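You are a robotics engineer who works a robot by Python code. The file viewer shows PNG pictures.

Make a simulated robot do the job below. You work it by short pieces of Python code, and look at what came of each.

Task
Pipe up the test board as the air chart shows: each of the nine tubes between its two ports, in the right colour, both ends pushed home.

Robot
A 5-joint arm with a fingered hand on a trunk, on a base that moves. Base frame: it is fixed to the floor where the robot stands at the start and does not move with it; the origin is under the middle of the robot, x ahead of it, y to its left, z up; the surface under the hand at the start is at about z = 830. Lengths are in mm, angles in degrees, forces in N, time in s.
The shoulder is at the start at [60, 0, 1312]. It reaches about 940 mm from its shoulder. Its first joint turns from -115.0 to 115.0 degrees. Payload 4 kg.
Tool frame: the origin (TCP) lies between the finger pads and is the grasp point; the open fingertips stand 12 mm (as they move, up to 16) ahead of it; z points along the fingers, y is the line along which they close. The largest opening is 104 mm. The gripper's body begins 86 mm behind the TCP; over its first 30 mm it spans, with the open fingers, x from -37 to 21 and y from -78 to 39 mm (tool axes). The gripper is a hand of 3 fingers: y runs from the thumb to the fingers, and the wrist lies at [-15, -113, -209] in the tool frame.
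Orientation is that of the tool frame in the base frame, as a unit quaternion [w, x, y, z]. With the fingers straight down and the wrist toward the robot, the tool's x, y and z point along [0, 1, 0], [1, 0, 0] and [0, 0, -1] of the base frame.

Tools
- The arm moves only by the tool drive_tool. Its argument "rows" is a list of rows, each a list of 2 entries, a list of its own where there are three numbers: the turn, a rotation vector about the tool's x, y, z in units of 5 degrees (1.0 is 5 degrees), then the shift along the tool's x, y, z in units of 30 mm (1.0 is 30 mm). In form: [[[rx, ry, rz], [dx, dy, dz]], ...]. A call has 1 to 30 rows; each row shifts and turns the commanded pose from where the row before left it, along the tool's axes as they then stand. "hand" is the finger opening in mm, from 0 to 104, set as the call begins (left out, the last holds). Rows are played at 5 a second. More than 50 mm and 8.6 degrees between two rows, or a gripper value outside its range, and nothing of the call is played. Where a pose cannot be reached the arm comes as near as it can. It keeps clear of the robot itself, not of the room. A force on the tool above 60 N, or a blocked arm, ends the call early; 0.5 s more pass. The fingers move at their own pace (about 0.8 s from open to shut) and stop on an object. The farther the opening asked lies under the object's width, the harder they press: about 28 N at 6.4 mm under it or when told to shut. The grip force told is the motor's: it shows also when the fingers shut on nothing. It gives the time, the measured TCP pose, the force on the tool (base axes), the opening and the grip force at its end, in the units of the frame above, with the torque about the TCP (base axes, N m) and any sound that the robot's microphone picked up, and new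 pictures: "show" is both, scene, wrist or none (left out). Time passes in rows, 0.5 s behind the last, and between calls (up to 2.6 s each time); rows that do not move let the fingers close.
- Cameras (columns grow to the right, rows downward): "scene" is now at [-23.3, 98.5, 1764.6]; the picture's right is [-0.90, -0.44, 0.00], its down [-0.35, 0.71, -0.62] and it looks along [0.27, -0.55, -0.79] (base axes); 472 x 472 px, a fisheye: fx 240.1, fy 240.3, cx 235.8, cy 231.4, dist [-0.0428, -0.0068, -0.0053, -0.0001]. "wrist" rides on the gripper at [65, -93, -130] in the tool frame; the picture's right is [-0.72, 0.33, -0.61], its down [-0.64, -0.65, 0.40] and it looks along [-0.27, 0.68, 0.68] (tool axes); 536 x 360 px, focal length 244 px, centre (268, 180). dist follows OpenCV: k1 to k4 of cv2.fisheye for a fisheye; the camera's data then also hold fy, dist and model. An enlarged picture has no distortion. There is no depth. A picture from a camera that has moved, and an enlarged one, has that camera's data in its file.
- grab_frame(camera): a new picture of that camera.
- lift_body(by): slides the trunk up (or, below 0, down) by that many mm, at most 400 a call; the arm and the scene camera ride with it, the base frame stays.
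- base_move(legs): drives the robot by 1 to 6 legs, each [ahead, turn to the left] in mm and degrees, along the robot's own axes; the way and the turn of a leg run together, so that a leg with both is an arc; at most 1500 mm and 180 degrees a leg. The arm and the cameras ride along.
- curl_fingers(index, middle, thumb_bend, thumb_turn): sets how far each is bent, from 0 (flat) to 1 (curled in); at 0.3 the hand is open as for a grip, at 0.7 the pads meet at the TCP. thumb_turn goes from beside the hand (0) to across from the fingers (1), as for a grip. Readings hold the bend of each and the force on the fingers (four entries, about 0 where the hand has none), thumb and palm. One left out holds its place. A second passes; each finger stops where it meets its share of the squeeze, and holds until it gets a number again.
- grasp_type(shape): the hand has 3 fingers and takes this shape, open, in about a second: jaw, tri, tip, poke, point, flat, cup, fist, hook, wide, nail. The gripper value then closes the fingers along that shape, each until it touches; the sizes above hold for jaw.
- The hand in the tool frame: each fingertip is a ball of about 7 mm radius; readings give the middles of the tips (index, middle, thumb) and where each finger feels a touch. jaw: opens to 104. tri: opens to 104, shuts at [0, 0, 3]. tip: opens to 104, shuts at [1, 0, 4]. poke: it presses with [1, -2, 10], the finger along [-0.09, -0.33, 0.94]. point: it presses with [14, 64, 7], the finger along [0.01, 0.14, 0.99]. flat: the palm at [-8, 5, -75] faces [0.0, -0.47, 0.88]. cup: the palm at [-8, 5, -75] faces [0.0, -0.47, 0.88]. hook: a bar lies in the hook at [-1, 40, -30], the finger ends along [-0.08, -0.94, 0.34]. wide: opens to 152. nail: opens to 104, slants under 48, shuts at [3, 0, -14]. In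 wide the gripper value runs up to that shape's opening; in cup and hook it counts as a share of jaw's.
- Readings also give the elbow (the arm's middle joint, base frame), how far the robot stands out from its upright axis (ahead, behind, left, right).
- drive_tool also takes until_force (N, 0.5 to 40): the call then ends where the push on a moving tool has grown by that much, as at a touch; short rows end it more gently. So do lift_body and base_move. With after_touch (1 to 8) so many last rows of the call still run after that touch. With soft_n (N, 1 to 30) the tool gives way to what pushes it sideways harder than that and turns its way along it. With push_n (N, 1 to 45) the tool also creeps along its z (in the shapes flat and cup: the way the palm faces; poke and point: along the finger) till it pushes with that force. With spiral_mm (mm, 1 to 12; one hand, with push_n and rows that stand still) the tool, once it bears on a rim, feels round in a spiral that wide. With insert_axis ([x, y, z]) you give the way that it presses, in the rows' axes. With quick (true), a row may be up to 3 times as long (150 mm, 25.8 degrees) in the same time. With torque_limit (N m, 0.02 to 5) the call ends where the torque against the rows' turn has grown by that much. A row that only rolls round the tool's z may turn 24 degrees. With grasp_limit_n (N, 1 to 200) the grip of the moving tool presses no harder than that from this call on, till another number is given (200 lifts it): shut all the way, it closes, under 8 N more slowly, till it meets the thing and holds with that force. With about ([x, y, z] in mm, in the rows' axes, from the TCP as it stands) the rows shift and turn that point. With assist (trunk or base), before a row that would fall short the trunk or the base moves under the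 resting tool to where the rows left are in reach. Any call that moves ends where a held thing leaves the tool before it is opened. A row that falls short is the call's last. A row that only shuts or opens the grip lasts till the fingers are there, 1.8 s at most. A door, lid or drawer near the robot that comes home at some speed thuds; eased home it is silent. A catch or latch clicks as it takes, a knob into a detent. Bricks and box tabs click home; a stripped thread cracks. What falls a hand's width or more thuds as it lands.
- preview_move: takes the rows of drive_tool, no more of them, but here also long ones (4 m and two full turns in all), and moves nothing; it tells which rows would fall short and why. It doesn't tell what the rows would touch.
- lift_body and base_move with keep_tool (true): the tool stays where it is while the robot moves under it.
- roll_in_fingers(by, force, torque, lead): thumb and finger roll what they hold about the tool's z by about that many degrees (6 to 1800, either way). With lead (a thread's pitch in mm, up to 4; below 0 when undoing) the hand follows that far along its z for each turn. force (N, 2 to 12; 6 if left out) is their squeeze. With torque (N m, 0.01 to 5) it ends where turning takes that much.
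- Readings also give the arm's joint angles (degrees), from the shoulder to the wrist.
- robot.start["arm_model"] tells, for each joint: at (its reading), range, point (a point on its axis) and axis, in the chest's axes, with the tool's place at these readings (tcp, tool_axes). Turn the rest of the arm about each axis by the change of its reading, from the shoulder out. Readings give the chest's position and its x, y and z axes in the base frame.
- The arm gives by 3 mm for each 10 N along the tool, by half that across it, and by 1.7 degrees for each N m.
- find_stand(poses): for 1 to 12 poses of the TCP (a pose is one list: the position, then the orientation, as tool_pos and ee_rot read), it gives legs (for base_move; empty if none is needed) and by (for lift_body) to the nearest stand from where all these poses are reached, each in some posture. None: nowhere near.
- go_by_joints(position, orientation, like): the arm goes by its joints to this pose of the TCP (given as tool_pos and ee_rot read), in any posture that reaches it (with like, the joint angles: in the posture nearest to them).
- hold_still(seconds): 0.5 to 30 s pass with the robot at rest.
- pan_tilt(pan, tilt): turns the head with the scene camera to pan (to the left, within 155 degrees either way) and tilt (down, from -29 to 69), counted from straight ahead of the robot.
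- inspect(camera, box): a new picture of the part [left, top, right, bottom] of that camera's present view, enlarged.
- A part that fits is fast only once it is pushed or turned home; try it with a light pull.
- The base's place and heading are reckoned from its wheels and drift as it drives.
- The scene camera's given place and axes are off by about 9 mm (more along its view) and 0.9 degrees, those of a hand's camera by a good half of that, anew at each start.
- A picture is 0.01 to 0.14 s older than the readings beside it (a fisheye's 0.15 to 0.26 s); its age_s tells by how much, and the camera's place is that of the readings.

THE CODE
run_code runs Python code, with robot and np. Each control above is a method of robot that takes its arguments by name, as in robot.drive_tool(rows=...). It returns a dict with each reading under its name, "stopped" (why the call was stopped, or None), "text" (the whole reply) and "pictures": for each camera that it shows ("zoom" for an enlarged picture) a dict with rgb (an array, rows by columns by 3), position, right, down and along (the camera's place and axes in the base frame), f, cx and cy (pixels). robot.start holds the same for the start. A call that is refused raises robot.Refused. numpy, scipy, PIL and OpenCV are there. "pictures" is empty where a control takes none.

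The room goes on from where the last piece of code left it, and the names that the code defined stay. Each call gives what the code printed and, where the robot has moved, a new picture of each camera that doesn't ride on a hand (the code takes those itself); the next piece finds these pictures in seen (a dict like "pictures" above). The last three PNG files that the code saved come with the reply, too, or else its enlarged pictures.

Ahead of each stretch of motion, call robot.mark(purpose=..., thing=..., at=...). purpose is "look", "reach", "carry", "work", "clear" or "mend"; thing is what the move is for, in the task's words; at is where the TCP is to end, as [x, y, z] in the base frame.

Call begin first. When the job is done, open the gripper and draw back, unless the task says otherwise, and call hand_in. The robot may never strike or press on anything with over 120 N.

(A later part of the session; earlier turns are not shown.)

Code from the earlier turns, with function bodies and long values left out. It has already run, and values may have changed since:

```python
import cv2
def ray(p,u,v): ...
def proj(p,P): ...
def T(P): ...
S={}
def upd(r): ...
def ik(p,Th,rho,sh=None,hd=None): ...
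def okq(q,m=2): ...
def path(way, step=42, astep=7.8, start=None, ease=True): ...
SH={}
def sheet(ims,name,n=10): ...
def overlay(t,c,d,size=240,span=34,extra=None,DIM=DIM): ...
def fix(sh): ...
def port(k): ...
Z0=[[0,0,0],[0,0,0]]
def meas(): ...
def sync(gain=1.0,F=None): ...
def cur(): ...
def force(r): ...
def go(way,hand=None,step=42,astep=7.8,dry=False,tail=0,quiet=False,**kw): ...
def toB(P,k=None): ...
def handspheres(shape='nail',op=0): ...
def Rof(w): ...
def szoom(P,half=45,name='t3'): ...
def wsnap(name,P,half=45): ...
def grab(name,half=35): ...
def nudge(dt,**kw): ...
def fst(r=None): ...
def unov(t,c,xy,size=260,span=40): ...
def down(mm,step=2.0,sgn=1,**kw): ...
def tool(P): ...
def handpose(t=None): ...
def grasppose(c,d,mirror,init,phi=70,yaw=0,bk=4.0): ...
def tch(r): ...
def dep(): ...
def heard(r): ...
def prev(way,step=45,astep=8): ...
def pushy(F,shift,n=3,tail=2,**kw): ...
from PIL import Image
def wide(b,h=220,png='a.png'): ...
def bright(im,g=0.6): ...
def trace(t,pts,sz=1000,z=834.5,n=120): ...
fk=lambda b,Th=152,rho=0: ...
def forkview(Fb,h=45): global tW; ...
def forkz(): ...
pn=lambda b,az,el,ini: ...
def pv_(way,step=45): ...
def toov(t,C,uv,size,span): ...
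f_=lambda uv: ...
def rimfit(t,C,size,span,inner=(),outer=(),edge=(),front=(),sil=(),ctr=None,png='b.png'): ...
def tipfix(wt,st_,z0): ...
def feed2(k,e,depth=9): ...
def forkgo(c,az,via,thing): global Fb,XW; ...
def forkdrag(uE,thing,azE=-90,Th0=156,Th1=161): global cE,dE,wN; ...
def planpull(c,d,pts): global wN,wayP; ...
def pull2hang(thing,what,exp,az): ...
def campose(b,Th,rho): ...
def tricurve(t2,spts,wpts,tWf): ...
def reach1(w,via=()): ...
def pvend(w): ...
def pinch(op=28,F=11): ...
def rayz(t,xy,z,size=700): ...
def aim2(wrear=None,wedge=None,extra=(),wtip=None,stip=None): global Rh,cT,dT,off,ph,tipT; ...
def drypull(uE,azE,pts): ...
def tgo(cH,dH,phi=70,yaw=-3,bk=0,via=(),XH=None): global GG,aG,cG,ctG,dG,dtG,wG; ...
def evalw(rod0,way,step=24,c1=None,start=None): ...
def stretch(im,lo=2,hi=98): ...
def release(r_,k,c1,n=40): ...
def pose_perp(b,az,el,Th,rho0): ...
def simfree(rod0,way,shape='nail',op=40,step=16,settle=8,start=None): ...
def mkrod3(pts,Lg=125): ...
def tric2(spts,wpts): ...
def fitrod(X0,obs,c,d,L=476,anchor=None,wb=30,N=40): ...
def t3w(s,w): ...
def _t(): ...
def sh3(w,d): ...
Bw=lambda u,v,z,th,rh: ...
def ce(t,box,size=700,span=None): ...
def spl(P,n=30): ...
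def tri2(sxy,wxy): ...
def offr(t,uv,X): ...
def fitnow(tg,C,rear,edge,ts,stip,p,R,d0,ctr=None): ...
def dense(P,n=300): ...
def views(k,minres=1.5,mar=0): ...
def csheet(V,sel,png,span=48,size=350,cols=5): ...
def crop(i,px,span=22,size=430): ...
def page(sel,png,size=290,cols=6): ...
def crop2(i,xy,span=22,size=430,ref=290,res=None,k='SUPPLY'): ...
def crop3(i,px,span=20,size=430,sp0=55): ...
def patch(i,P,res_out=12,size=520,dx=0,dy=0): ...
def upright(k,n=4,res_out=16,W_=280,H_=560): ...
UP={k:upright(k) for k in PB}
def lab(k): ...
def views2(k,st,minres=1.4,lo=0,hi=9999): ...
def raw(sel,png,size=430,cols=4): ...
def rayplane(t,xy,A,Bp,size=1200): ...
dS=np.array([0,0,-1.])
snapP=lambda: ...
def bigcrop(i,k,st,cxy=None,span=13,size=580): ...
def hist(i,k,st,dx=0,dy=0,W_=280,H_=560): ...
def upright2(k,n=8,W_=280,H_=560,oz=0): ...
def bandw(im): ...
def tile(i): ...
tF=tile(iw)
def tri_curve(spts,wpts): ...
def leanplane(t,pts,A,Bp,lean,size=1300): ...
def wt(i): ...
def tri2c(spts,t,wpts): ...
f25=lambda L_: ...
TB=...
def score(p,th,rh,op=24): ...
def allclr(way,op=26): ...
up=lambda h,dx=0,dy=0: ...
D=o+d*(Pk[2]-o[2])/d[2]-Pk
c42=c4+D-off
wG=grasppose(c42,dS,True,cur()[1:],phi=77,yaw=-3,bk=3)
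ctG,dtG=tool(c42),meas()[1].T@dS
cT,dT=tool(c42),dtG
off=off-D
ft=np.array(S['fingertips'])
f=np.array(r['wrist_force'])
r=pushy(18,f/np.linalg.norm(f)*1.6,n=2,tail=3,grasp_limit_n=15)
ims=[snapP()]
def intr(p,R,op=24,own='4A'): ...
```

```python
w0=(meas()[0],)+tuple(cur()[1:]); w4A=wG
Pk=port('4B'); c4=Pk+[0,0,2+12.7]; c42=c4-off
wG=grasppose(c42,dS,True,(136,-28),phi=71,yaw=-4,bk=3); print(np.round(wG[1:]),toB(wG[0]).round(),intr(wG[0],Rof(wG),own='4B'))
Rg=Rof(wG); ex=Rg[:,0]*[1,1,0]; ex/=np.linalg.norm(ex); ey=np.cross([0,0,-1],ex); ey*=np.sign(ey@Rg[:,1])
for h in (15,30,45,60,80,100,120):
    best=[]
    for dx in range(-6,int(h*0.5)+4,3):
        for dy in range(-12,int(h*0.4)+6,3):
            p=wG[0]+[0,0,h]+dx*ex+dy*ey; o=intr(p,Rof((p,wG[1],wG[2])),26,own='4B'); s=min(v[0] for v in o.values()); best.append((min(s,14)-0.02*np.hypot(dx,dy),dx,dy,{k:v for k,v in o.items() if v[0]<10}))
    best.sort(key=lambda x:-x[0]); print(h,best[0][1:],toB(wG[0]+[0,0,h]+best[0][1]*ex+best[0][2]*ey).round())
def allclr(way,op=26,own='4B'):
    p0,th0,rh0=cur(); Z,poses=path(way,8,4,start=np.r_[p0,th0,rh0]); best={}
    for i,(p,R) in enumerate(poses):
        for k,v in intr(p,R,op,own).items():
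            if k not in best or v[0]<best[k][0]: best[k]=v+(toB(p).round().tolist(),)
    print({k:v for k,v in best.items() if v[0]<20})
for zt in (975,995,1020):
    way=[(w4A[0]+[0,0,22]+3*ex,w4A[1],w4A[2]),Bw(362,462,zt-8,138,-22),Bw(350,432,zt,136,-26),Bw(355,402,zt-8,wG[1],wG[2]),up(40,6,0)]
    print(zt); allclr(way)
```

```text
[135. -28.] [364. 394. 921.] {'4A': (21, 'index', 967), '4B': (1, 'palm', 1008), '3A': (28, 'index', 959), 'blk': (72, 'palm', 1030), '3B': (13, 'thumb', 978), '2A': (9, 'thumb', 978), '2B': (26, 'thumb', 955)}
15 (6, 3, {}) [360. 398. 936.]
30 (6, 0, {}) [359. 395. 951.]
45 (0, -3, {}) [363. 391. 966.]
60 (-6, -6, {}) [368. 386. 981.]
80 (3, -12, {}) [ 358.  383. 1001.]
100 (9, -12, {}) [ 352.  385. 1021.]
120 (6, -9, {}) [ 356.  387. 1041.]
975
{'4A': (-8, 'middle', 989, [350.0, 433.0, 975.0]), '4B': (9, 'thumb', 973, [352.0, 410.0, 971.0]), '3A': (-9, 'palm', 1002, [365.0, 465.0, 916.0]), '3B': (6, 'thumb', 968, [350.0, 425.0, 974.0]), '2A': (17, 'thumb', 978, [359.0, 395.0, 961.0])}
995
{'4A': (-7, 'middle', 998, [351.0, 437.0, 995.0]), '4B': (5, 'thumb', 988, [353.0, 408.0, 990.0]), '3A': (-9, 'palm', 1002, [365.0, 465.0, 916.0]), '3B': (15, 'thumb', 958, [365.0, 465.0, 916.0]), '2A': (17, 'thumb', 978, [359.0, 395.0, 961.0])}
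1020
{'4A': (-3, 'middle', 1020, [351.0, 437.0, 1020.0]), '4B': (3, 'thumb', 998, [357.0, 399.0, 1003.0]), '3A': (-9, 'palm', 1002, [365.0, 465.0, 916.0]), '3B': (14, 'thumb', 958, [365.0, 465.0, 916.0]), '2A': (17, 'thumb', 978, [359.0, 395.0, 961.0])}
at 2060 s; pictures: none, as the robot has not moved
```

```python
res=[]
for z in (1000,1020,1040):
  for u1 in (350,356,362):
    for u2 in (332,339,346):
      for u3 in (342,349):
        W_=[Bw(363,463,z-45,138,-21),Bw(u1,457,z-5,138,-23),Bw(u2,428,z,136,-26),Bw(u3,394,z-8,wG[1],wG[2]),up(50,4,-2)]
        Z,poses=path(W_[1:],10,4,start=np.r_[W_[0][0],W_[0][1],W_[0][2]])
        res.append((min(min(v[0] for v in intr(p,R,24,'4B').values()) for p,R in poses),z,u1,u2,u3))
res.sort(key=lambda x:(-x[0],x[1])); print(res[:6])
```

```text
[(11, 1040, 350, 332, 342), (11, 1040, 350, 339, 342), (11, 1040, 356, 332, 342), (9, 1020, 350, 332, 342), (9, 1020, 350, 332, 349), (9, 1040, 350, 339, 349)]
at 2060 s; pictures: none, as the robot has not moved
```

```python
way=[(w4A[0]+[0,0,22]+3*ex,w4A[1],w4A[2]),Bw(363,463,985,138,-21),Bw(351,457,1027,138,-23),Bw(334,428,1031,136,-26),Bw(344,394,1020,wG[1],wG[2]),up(42,5,-2)]
allclr([w0]+way,24); assert prev([w0]+way+[wG,up(-12)])
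robot.mark(purpose='clear',thing='blue tube at 4A',at=[float(x) for x in way[2][0]])
r=go([w0],hand=24,tail=2,quiet=True,grasp_limit_n=200); fst(r)
r=go(way[:3],step=24,hand=24,quiet=True); print(r['stopped'],force(r).round(1)); assert not r['stopped'] and np.linalg.norm(force(r))<2.5
robot.mark(purpose='mend',thing='white tube at 4B: press home again',at=[float(x) for x in wG[0]])
r=go(way[3:],step=22,tail=1)
tW=wsnap('p1',c4+[0,0,10],45); tS=szoom(c4+[0,0,10],45,'p2')
sheet([bright(overlay(t,c4,dS,700,40,extra=[(Pk,0.4),(c4+[0,0,12.7],0.4)]),0.9) for t in (tW,tS)],'b.png',2)
wide([340,420,980],160)
```

```text
{'4A': (-2, 'palm', 1007, [365.0, 464.0, 916.0]), '4B': (13, 'thumb', 998, [350.0, 390.0, 997.0]), '3A': (-8, 'palm', 1002, [365.0, 464.0, 916.0]), '3B': (14, 'thumb', 958, [365.0, 464.0, 916.0]), '2A': (16, 'thumb', 978, [359.0, 393.0, 963.0])}
8 every row is in reach
t 2061.1 bend [0.6, 0.59, 0.62, 1.0] tips [[9.3, 20.5, 4.4], [-9.8, 22.5, 4.1], [-0.1, -18.5, 3.7]] ff [0.0, 0.0, 0.1, 0.0] gap 25.5 grip 0.0 ('', None)
None [ 0.3 -0.3  0.1]
t 2065.1 uvz [406.7 383.9 961.1] Th 135.8 rho -27.8 off -0.07 F [ 0.1 -1.5 -0.3] gap 25.3 grip 0.1 sh [ -80. -151. 1199.] hd 46.2 q [ -1.7  54.6  77.4   3.8 -27.9] None
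  err [ 0.2  0.6 -2.4] 0.57 deg ff [0.1 0.  0.  0.1 0.  0. ]
at 2065 s; pictures: scene, b.png, a.png
```

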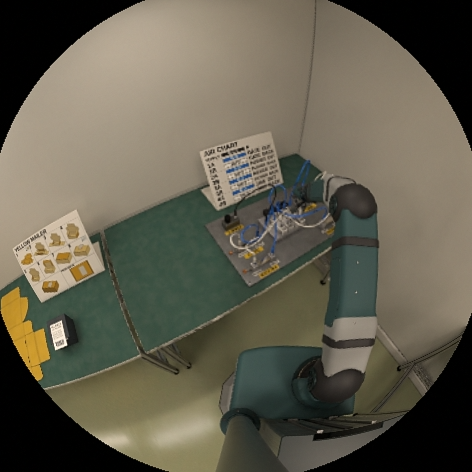

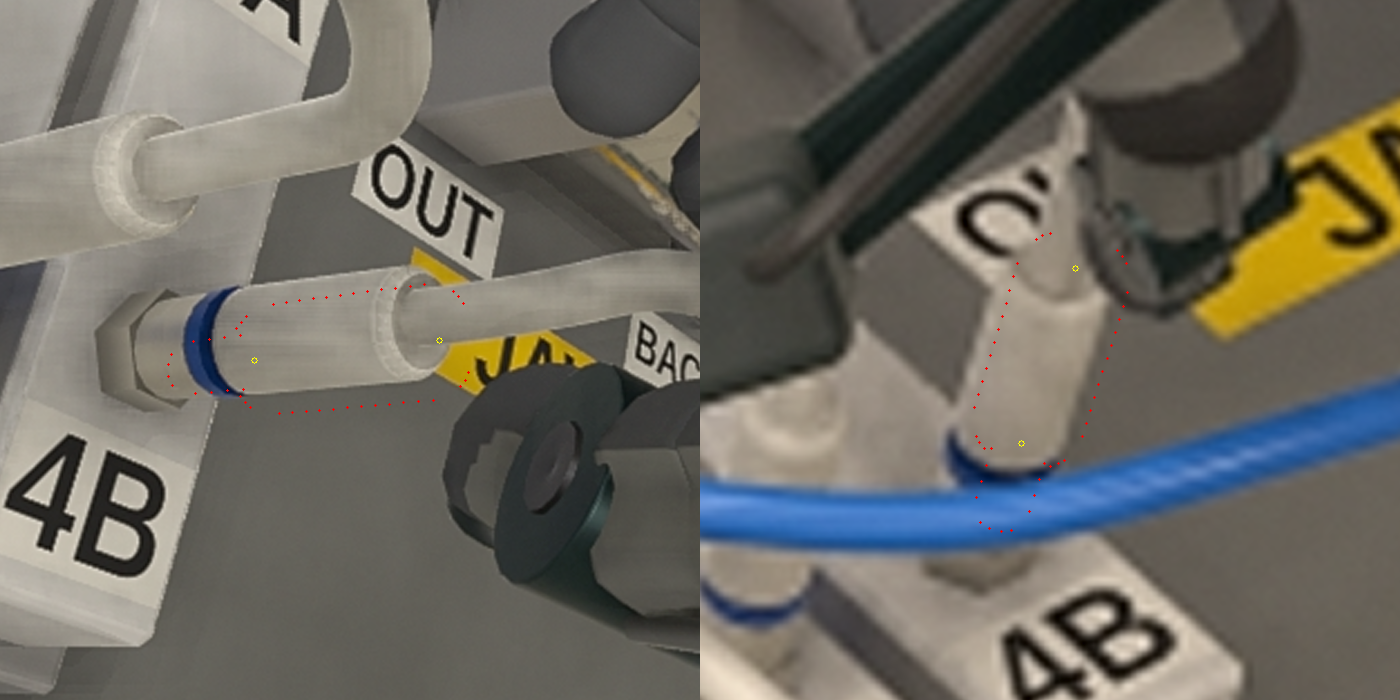

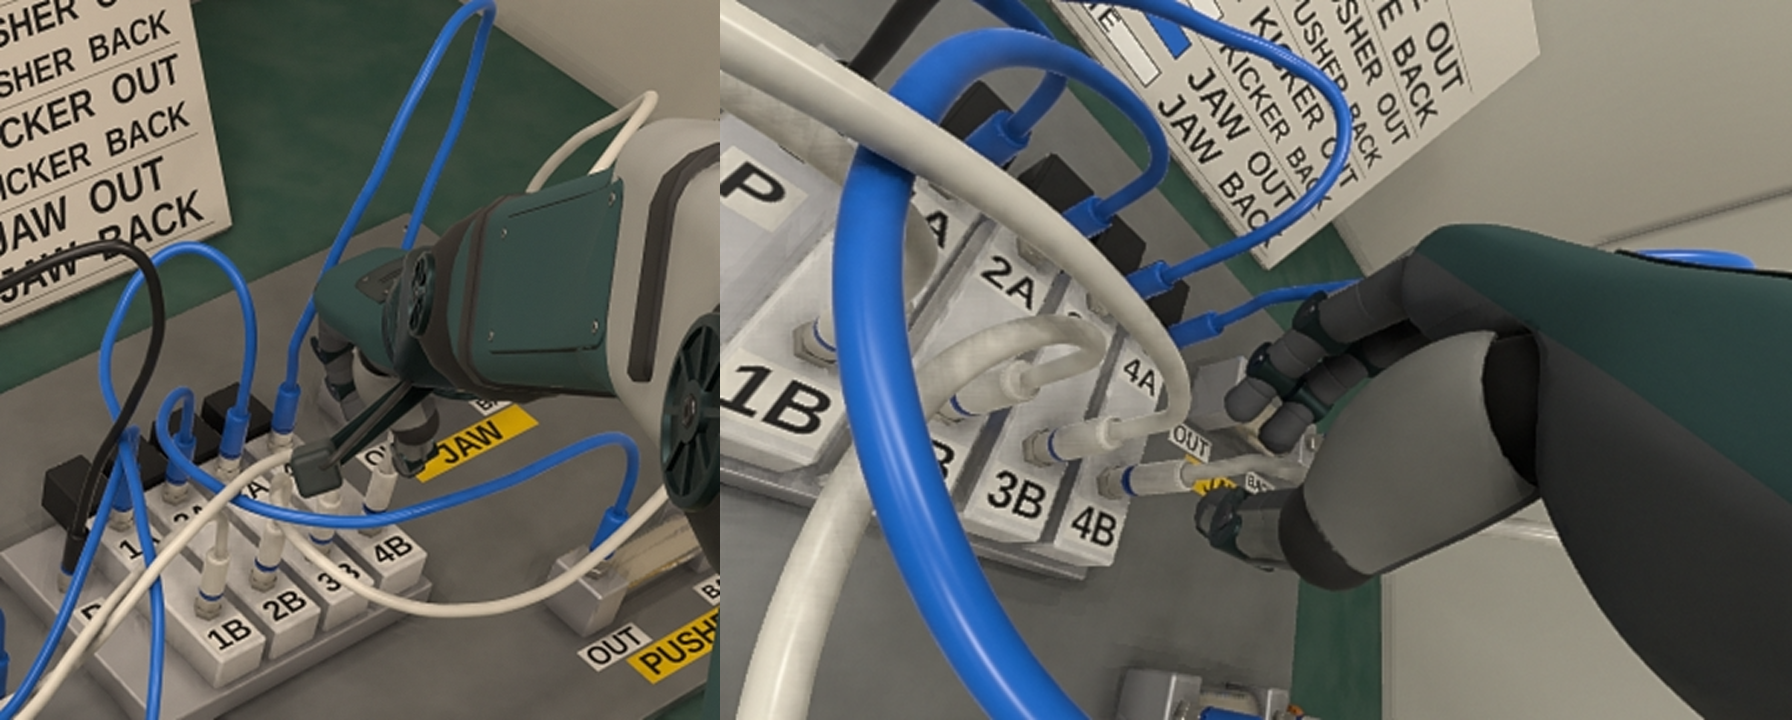

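```python
ph,Rh=handpose(); off=ph-meas()[0]
d=ray(tW,*unov(tW,c4,(235,341),700,40)); o=tW['position']; D=o+d*(Pk[2]-o[2])/d[2]-Pk; print(T(D).round(1),T(off).round(1))
c42=c4+D-off; GG=np.array([0.8,0.8,3.8])
wG=grasppose(c42,dS,True,cur()[1:],phi=72,yaw=-3,bk=4)
way=[up(18,4,0),wG]; allclr(way,24); assert prev(way+[up(-12)])
r=go(way,step=13,hand=25,tail=2,grasp_limit_n=7)
aG=grab('g2',36); ctG,dtG=tool(c42),meas()[1].T@dS; print(ctG.round(1),dtG.round(2))
t2B=wsnap('k10',port('2B')+D+[0,0,3],16); v=port('2B')-t2B['position']; print('2B cos',np.linalg.norm(v[:2])/np.linalg.norm(v))
sheet([bright(overlay(aG,ctG,dtG,600,30,extra=[(ctG-12.7*dtG,0.4)]),0.9),overlay(t2B,port('2B')+D+[0,0,2],None,600,13)],'a.png',2)
```

```text
[-3.4  1.2  0. ] [ 0.3  0.7 -0.4]
{'4A': (17, 'middle', 1007, [359.0, 394.0, 958.0]), '4B': (1, 'palm', 1013, [364.0, 394.0, 924.0]), '3B': (15, 'thumb', 978, [364.0, 394.0, 924.0]), '2A': (9, 'thumb', 978, [363.0, 394.0, 927.0])}
2 every row is in reach
t 2066.4 uvz [412.  382.8 920.1] Th 136.7 rho -26.7 off -0.15 F [0.9 1.1 0.2] gap 26.0 grip 0.1 sh [ -80. -151. 1199.] hd 46.2 q [ -1.3  59.7  74.3   2.8 -26.7] None
  err [ 0.5 -0.4 -3.5] 0.17 deg ff [0.  0.  0.1 0.  0.  0. ] 
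[1.6 1.  4.1] [ 0.31 -0.05  0.95]
2B cos 0.572665573978232
at 2066 s; pictures: scene, a.png
```

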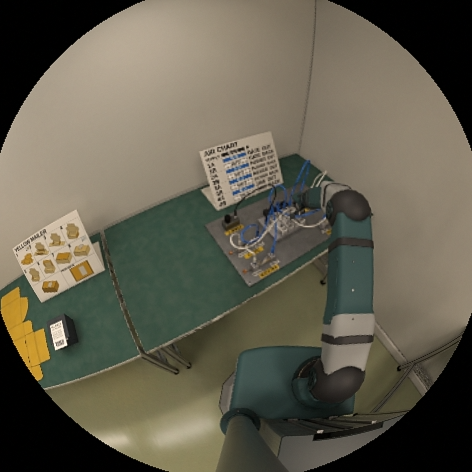

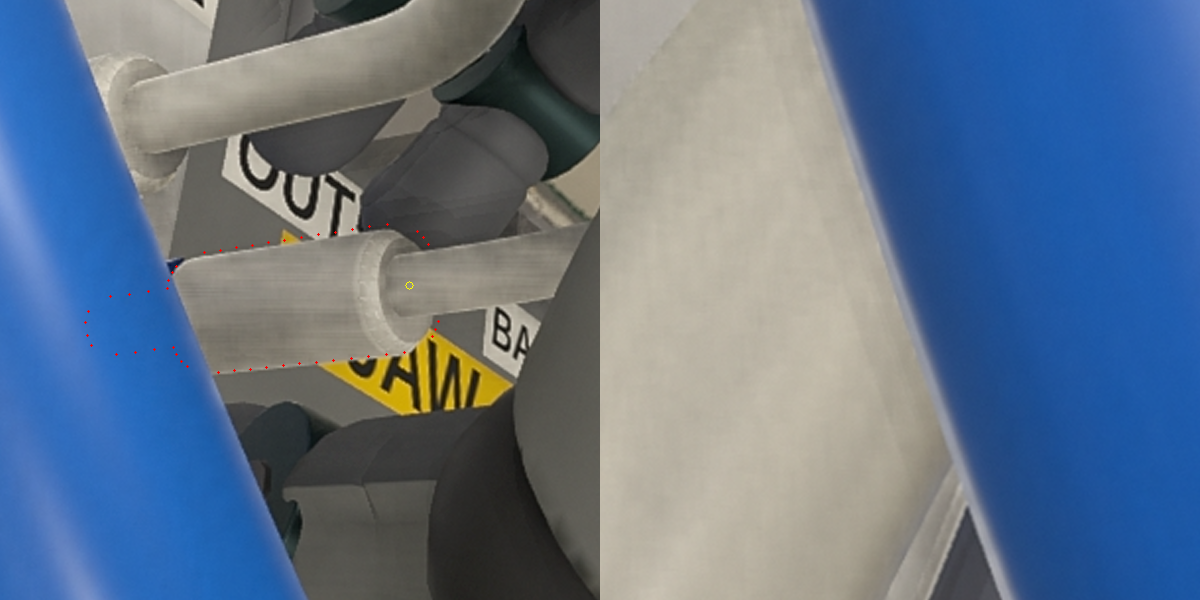

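```python
sync(); r=down(-2.0,2.0)
r=upd(robot.drive_tool(rows=[Z0]*5,hand=0,grasp_limit_n=9)); tch(r); print(T(force(r)).round(1),heard(r))
cT,dT=tool(c42),dtG; tipT=cT+26*dT; off=off-D; print(cT.round(1),dep())
snapQ=lambda: overlay(wsnap('p1',Pk+[0,0,14],26),Pk+D+[0,0,14],None,560,24)
ims=[snapQ()]; ft=np.array(S['fingertips']); assert min(ft[0][1],ft[1][1])>2.5
robot.mark(purpose='work',thing='white tube into 4B',at=[float(x) for x in S['p']-[0,0,3]])
r=pushy(10,np.zeros(3),n=2,tail=2,grasp_limit_n=13)
f=np.array(r['wrist_force']); f[2]=0
r=pushy(18,f*min(0.4,1.6/np.linalg.norm(f)),n=2,tail=3,grasp_limit_n=15); ims.append(snapQ())
sheet(ims,'a.png',2)
```

```text
t 2069.2 bend [0.7, 0.67, 0.68, 1.0] tips [[9.8, 5.0, 4.0], [-9.9, 11.1, 4.4], [-0.2, -9.4, 2.3]] ff [3.8, 3.7, 5.1, 0.0] gap 4.1 grip 6.1 ([[4.2, 3.9, 5.1], [-6.2, 6.7, 1.9], [-1.5, -3.2, 3.1]], None)
   axis pts [[-1.2, 2.8, 6.2], [-2.9, 2.8, -0.3], [-2.6, 2.2, 3.8]]
[-0.2  0.6  0.2] []
[1.3 1.  7.1] [ -0.    0.  -11.3]
[ -0.2   0.4 -13.2] [-1.4  0.4  7.7] None []
t 2070.3 bend [0.71, 0.67, 0.68, 1.0] tips [[8.2, 3.7, 3.4], [-8.3, 11.5, 3.2], [-1.4, -7.0, 2.2]] ff [6.0, 10.0, 12.6, 0.0] gap 4.5 grip 12.8 ([[4.6, 3.7, 5.3], [-6.4, 8.1, 2.2], [-2.4, -2.7, 3.0]], None)
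[  0.3   1.4 -17.2] [-2.3 -1.3 15. ] None []
t 2071.5 bend [0.71, 0.67, 0.69, 1.0] tips [[8.8, 2.4, 3.1], [-8.3, 11.5, 3.2], [-1.1, -6.8, 1.9]] ff [8.3, 11.2, 16.0, 0.0] gap 3.5 grip 14.9 ([[5.5, 2.6, 7.6], [-6.9, 8.5, 2.0], [-1.8, -2.3, 3.0]], None)
at 2072 s; pictures: scene, a.png
```

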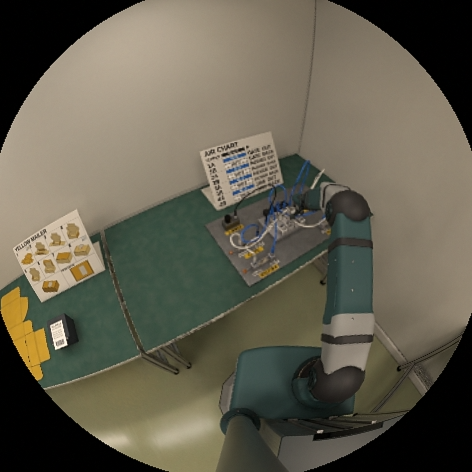

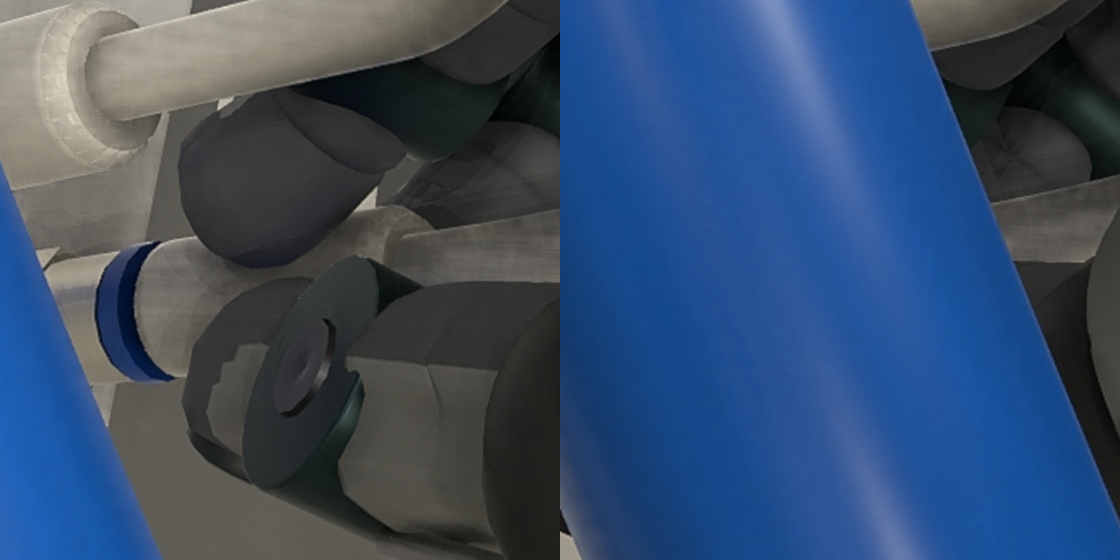

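```python
UP['4B']=upright2('4B',4); t=szoom(Pk+[0,0,14],30,'p2')
sheet([cv2.resize(bright(overlay(t,Pk+[0,0,14],None,560,28),0.7),(560,560)),cv2.resize(lab('4B'),(560,560))],'a.png',2)
```

```text
at 2072 s; pictures: a.png
```

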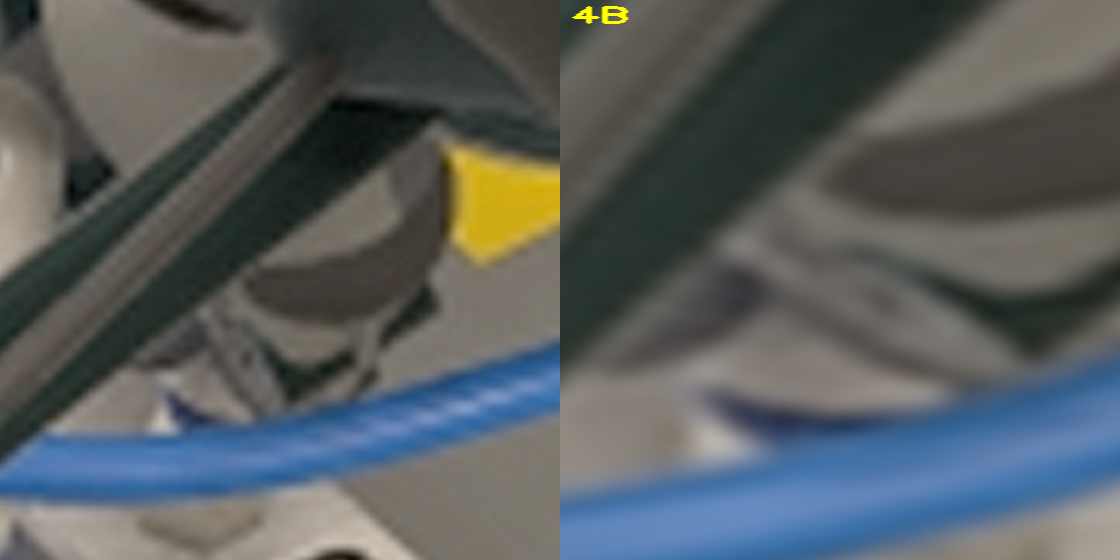

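```python
f=np.array(r['wrist_force']); f[2]=0
r=pushy(21,f*min(0.4,1.0/np.linalg.norm(f)),n=2,tail=2,grasp_limit_n=18)
UP['4B']=upright2('4B',4); t=szoom(Pk+[0,0,14],30,'p2')
sheet([cv2.resize(bright(overlay(t,Pk+[0,0,14],None,560,28),0.7),(560,560)),cv2.resize(lab('4B'),(560,560)),snapQ()],'a.png',3)
```

```text
[  0.    1.1 -18.9] [-4.4 -2.6 18.2] None []
t 2072.5 bend [0.71, 0.67, 0.69, 1.0] tips [[7.8, 2.5, 2.6], [-10.4, 11.8, 3.6], [-1.7, -7.4, 0.7]] ff [11.1, 14.5, 19.1, 0.1] gap 3.7 grip 18.0 ([[5.2, 2.7, 8.9], [-7.7, 8.7, 2.5], [-1.8, -1.4, 1.0]], None)
at 2073 s; pictures: scene, a.png
```

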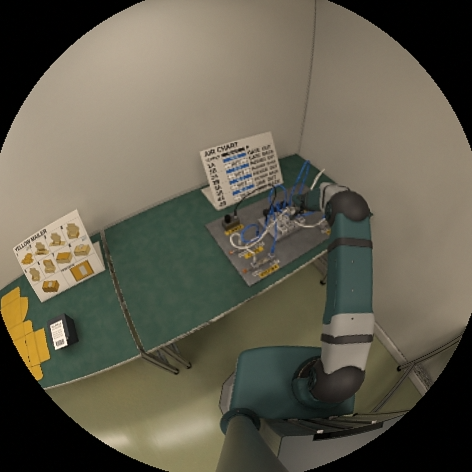

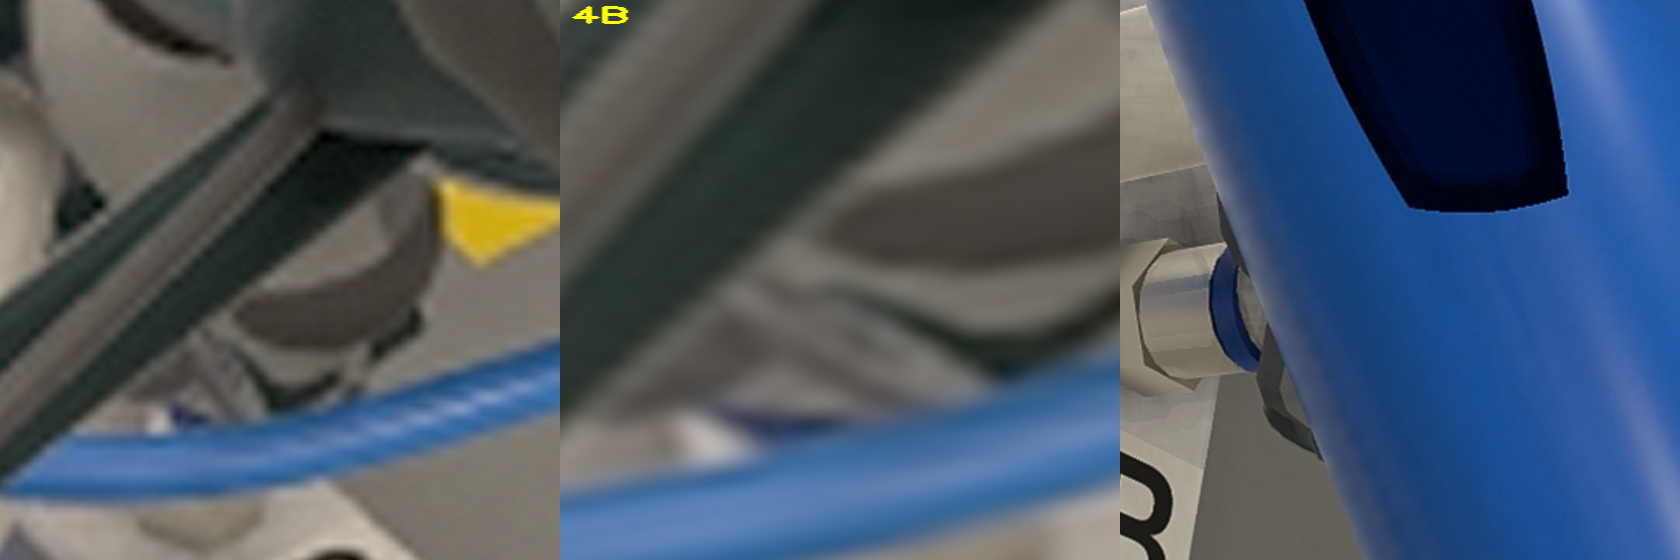

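```python
w0=(meas()[0],)+tuple(cur()[1:]); w4B=wG
way=[up(16,4,0),up(52,3,-3)]; assert prev([w0]+way)
robot.mark(purpose='clear',thing='white tube at 4B',at=[float(x) for x in way[-1][0]])
r=go([w0],hand=25,tail=2,quiet=True,grasp_limit_n=200); fst(r)
r=go(way,step=20,hand=25,tail=1)
ims=[]
for k in ('4B','3B','2B','1B','4A','3A'):
    P=port(k)+D; t=wsnap('k10',P+[0,0,3],16); v=P-t['position']; a=bright(overlay(t,P+[0,0,2],None,580,13),0.85).copy()
    cv2.putText(a,'%s cos %.2f'%(k,np.linalg.norm(v[:2])/np.linalg.norm(v)),(5,22),cv2.FONT_HERSHEY_SIMPLEX,0.7,(255,255,0),2); ims.append(a)
sheet(ims,'b.png',3)
tH=fix(SH['k10'])['base']; Image.fromarray(cv2.resize(np.asarray(tH['rgb']),(1340,900),interpolation=cv2.INTER_CUBIC).astype('uint8')).save('a.png')
```

```text
2 every row is in reach
t 2073.6 bend [0.58, 0.59, 0.62, 1.0] tips [[8.5, 22.6, 4.0], [-9.0, 21.0, 3.6], [-0.7, -20.8, 3.0]] ff [0.1, 0.0, 0.0, 0.0] gap 25.9 grip 0.1 ('', None)
t 2075.0 uvz [407.3 380.2 973.8] Th 137.2 rho -26.6 off -0.05 F [-0.5 -0.1  0.7] gap 26.8 grip 0.1 sh [ -81. -151. 1199.] hd 46.2 q [ -1.4  53.3  76.9   6.9 -26.6] None
  err [-0.2 -0.9 -2.2] 0.53 deg ff [0.  0.  0.  0.1 0.  0. ]
at 2075 s; pictures: scene, b.png, a.png
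```

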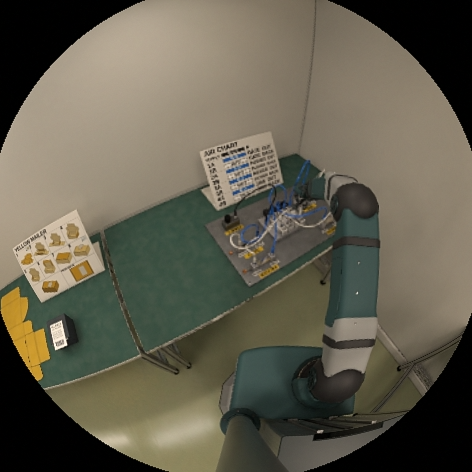

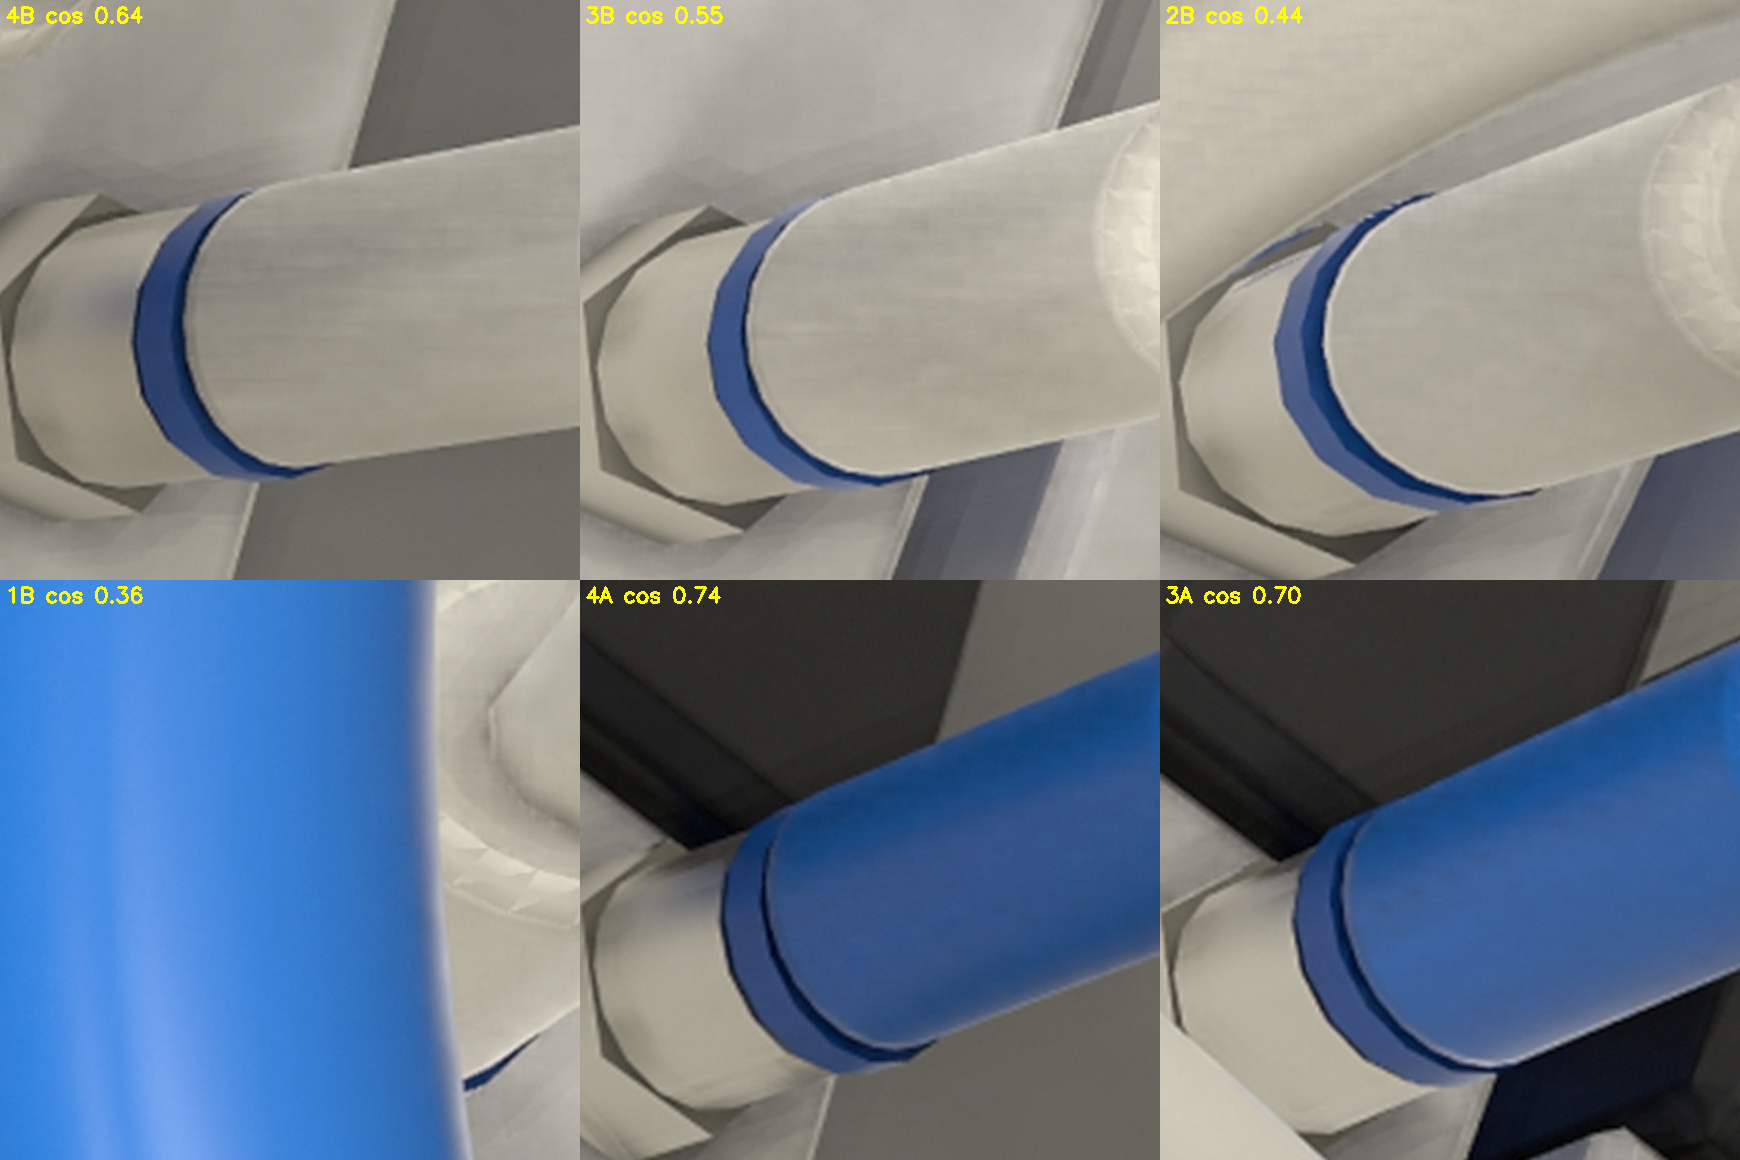

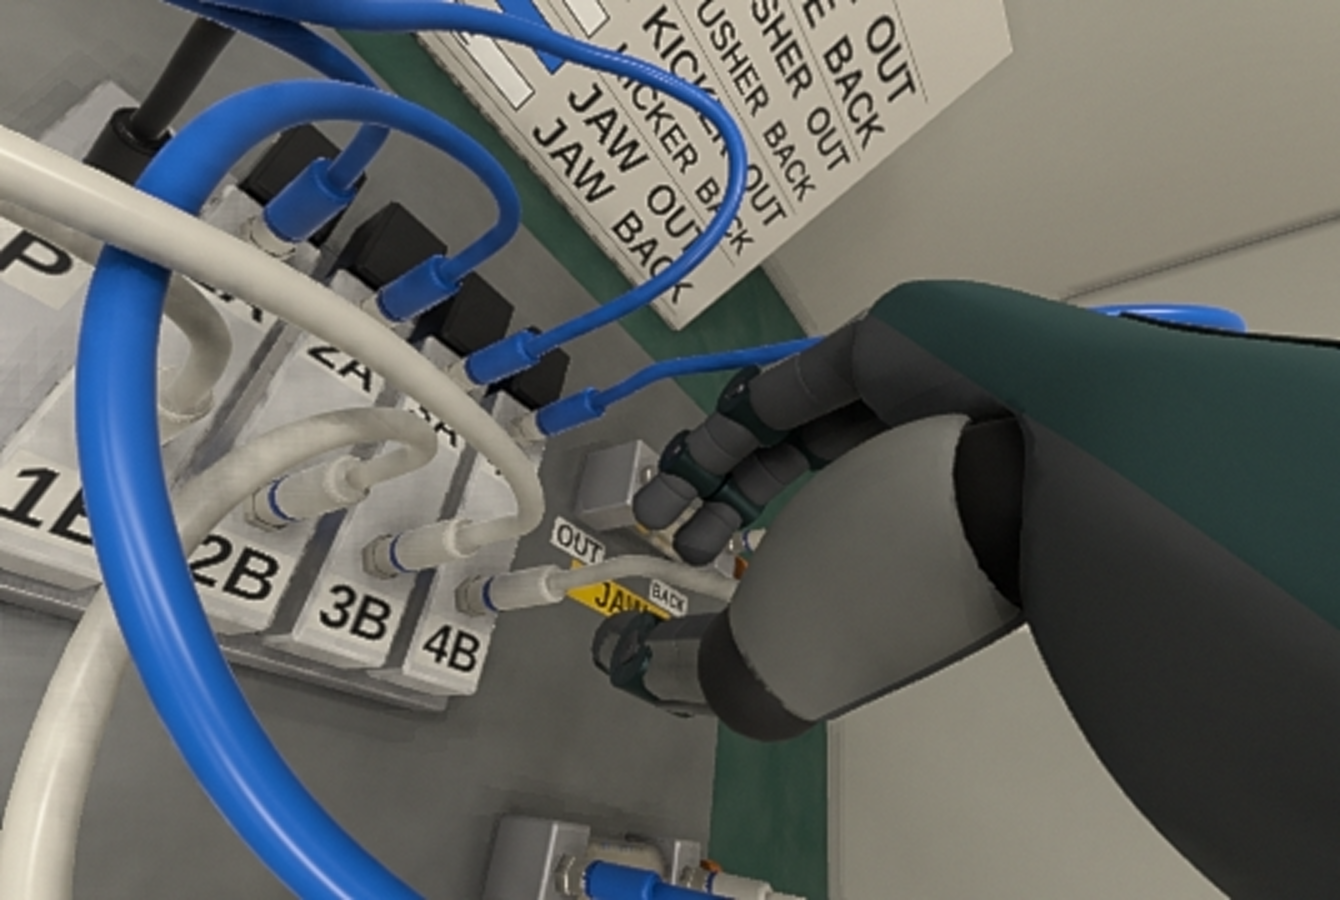

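```python
tH2=dict(tH); tH2['position']=tH['position']-D
print([(k,(proj(tH2,port(k))*2.5).round()) for k in ('2B','3B','2A')])
s3B=[(648,660),(652,635),(640,616),(610,622),(570,648),(520,690),(470,750),(420,810)]
s2A=[(520,608),(522,575),(512,568),(503,590),(520,625),(560,655),(620,675),(690,677),(770,655),(850,622),(895,605),(912,625),(900,670)]
s2B=[(598,685),(603,660),(607,640),(602,645),(606,668),(625,700),(680,740),(750,757),(830,738),(910,685),(980,612),(1013,583),(1000,618)]
tri2c(s3B,tH2,f25([(525,520),(535,495),(490,435),(400,355),(280,278),(140,215),(5,160)])); print()
tri2c(s2A,tH2,f25([(510,215),(480,155),(380,105),(270,105),(170,185),(120,330),(120,500),(180,680),(290,830),(350,895)])); print()
tri2c(s2B,tH2,f25([(415,445),(400,418),(330,425),(230,485),(100,640),(40,800),(35,895)]))
```

```text
[('2B', array([290., 491.])), ('3B', array([408., 546.])), ('2A', array([393., 296.]))]
(210.0, 208.0) []
(214.0, 198.0) [(27, [439.0, 483.0, 816.0])]
(196.0, 174.0) [(61, [312.0, 406.0, 955.0]), (100, [431.0, 534.0, 764.0])]
(160.0, 142.0) []
(112.0, 111.2) []
(56.0, 86.0) [(64, [242.0, 350.0, 1039.0]), (80, [241.0, 359.0, 1026.0])]
(2.0, 64.0) [(60, [239.0, 345.0, 1045.0]), (113, [233.0, 369.0, 1006.0])]

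(204.0, 86.0) [(209, [199.0, 221.0, 1158.0])]
(192.0, 62.0) [(21, [275.0, 456.0, 973.0]), (23, [277.0, 460.0, 971.0]), (215, [214.0, 226.0, 1149.0]), (292, [202.0, 179.0, 1186.0])]
(152.0, 42.0) [(5, [253.0, 426.0, 987.0]), (39, [255.0, 439.0, 977.0]), (257, [228.0, 208.0, 1173.0]), (263, [228.0, 204.0, 1177.0])]
(108.0, 42.0) [(54, [243.0, 415.0, 984.0])]
(68.0, 74.0) [(74, [241.0, 388.0, 989.0])]
(48.0, 132.0) [(92, [245.0, 369.0, 992.0])]
(48.0, 200.0) [(110, [253.0, 352.0, 994.0])]
(72.0, 272.0) [(128, [264.0, 338.0, 998.0])]
(116.0, 332.0) [(146, [278.0, 328.0, 999.0])]
(140.0, 358.0) [(155, [285.0, 323.0, 1001.0])]

(166.0, 178.0) [(17, [304.0, 403.0, 938.0]), (29, [306.0, 406.0, 934.0])]
(160.0, 167.2) []
(132.0, 170.0) [(17, [271.0, 376.0, 980.0]), (29, [272.0, 377.0, 978.0])]
(92.0, 194.0) [(40, [264.0, 364.0, 977.0])]
(40.0, 256.0) [(58, [261.0, 343.0, 974.0])]
(16.0, 320.0) [(73, [265.0, 327.0, 973.0])]
(14.0, 358.0) [(83, [270.0, 318.0, 969.0])]
at 2075 s; pictures: none, as the robot has not moved
```

```python
def _t(): pass
print(_t.__code__.co_filename, toB(cur()[0]).round(), np.round(cur()[1:]))
TB['2A']=spl([(296,466,926),(294,465,950),(276,457,972),(254,437,980),(243,415,984),(241,388,989),(245,369,992),(253,352,994),(264,338,998),(285,323,1001),(340,315,995),(400,318,982),(439,318,968),(453,314,920)],100)
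TB['3B']=spl([(332,394,926),(332,395,950),(318,395,972),(285,388,988),(243,376,997),(200,366,990),(120,355,940)],60)
TB['2B']=spl([(296,394,926),(296,394,948),(285,386,967),(271,374,976),(262,350,975),(265,327,973),(285,295,965),(340,265,955),(410,262,952),(480,288,958),(525,308,968),(539,314,920)],100)
TB['1B']=spl([(260,394,926),(260,394,945),(250,392,962),(225,385,975),(190,375,985)],30)
im=cv2.resize(np.asarray(tH2['rgb']),(1072,720),interpolation=cv2.INTER_CUBIC).astype('uint8').copy()
im2=cv2.resize(np.asarray(tF['rgb']),(1888,1888),interpolation=cv2.INTER_CUBIC).astype('uint8').copy()
for k in ('2A','3B','2B','1B'):
    for X in TB[k][::2]:
        if (X-tH2['position'])@tH2['along']>20: cv2.circle(im,tuple(np.round(proj(tH2,X)*2).astype(int).tolist()),2,(255,0,0),-1)
        cv2.circle(im2,tuple(np.round(proj(tF,X)*4).astype(int).tolist()),2,(255,0,0),-1)
Image.fromarray(np.hstack([im,im2[600:1320,560:1280]])).save('a.png')
cc=port('2B')+[0,0,14.2]
for mir,phi in ((True,90),(True,82),(True,74),(False,82),(False,74)):
    for yaw in (-10,-3,6):
        w=grasppose(cc,dS,mir,(136,-10),phi=phi,yaw=yaw,bk=4)
        print(mir,phi,yaw,np.round(w[1:]),okq(ik(*w),1),{k:v for k,v in intr(w[0],Rof(w),own='2B').items() if v[0]<8})
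```

```text
code897 [360. 391. 975.] [137. -27.]
True 90 -10 [133.  -0.] True {'3B': (-1, 'middle', 975), '2A': (-10, 'thumb', 995), '2B': (-15, 'thumb', 975)}
True 90 -3 [140.   0.] True {'3B': (2, 'thumb', 994), '2A': (-1, 'thumb', 994), '2B': (-11, 'thumb', 975)}
True 90 6 [149.   0.] True {'3B': (-2, 'thumb', 991), '2B': (-8, 'thumb', 976)}
True 82 -10 [132. -11.] True {'3B': (1, 'palm', 993), '2A': (-12, 'thumb', 994), '2B': (-15, 'thumb', 974)}
True 82 -3 [139. -12.] True {'3B': (-1, 'thumb', 994), '2A': (-3, 'thumb', 994), '2B': (-11, 'thumb', 975)}
True 82 6 [148. -15.] True {'3B': (-5, 'thumb', 993), '2A': (7, 'thumb', 993), '2B': (-6, 'thumb', 976)}
True 74 -10 [131. -21.] True {'3B': (-5, 'palm', 995), '2A': (-16, 'thumb', 994), '2B': (-17, 'thumb', 974)}
True 74 -3 [137. -24.] True {'3B': (-4, 'thumb', 995), '2A': (-8, 'thumb', 993), '2B': (-12, 'thumb', 975)}
True 74 6 [146. -29.] True {'3B': (-7, 'thumb', 994), '2A': (2, 'thumb', 993), '2B': (-7, 'thumb', 976)}
False 82 -10 [132.  11.] True {'3B': (-6, 'middle', 957), '2A': (-10, 'thumb', 996), '2B': (-15, 'thumb', 974)}
False 82 -3 [139.  12.] True {'3B': (-4, 'middle', 953), '2A': (-2, 'thumb', 996), '2B': (-12, 'thumb', 975)}
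False 82 6 [148.  15.] True {'3B': (-2, 'middle', 939), '2A': (7, 'thumb', 994), '2B': (-9, 'thumb', 976)}
False 74 -10 [131.  21.] True {'3B': (-10, 'middle', 953), '2A': (-15, 'palm', 1000), '2B': (-16, 'thumb', 974)}
False 74 -3 [137.  24.] True {'3B': (-9, 'middle', 949), '2A': (-7, 'palm', 1000), '2B': (-13, 'thumb', 975)}
False 74 6 [146.  29.] True {'4B': (5, 'palm', 993), '3B': (-11, 'middle', 935), '2A': (3, 'palm', 1000), '2B': (-10, 'thumb', 976)}
at 2075 s; pictures: a.png
```

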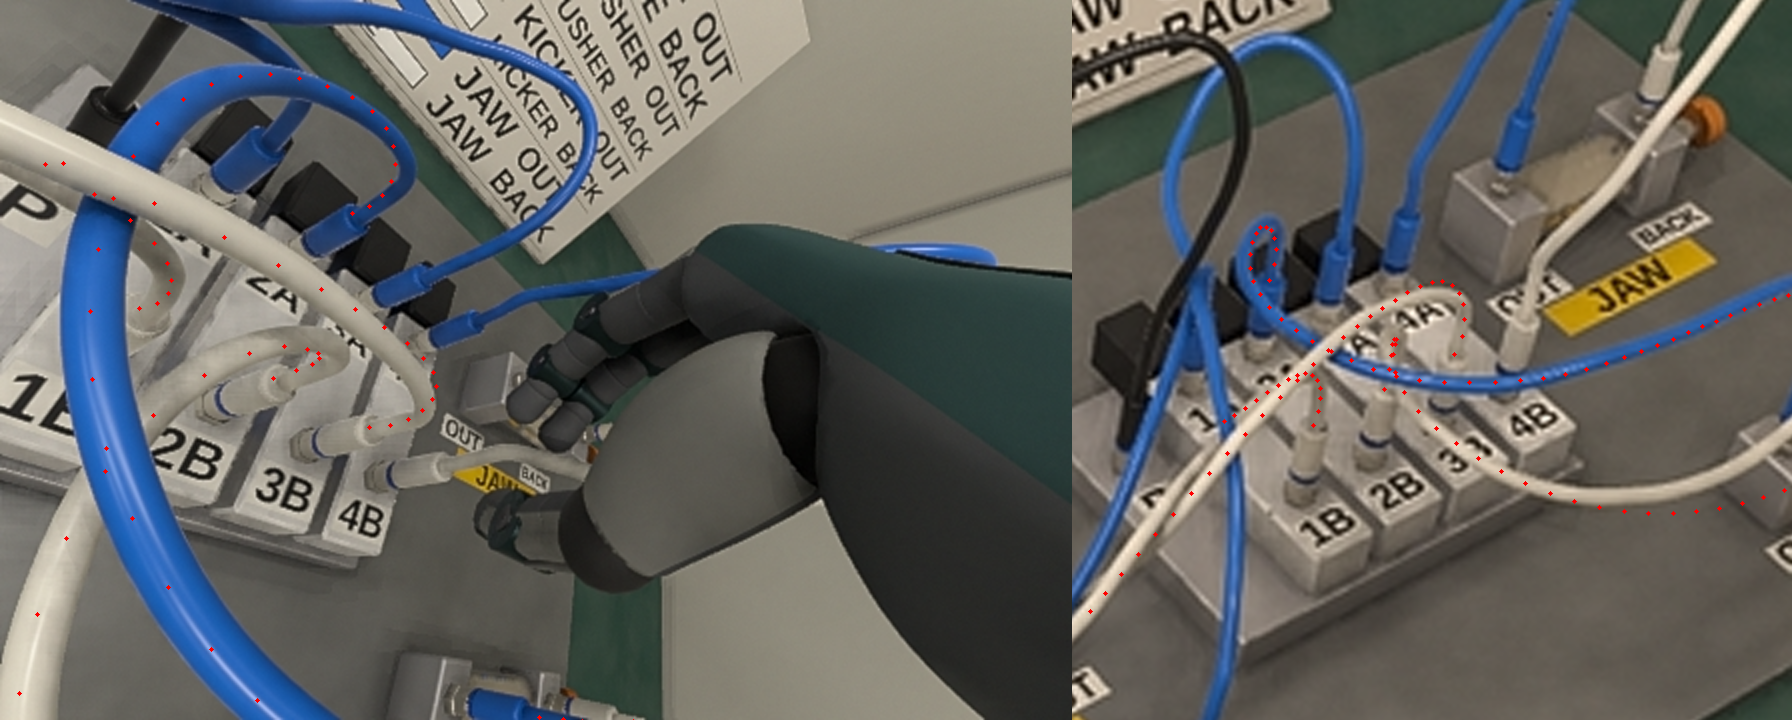

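```python
sheet([bigcrop(i,'2B',11,span=12) for i in (3913,3919,3925,3932)]+[bigcrop(i,'KB',11,span=12) for i in (4326,4333)],'a.png',3)
Vn=[a for a in views2('2B',11,2.0,3933,4700)]; print([(a[0],a[1],a[2]) for a in Vn])
```

```text
[(4384, 3.5, 174), (4390, 4.5, 173), (4398, 4.8, 164), (4406, 4.2, 157), (4416, 4.2, 153)]
at 2075 s; pictures: a.png
```

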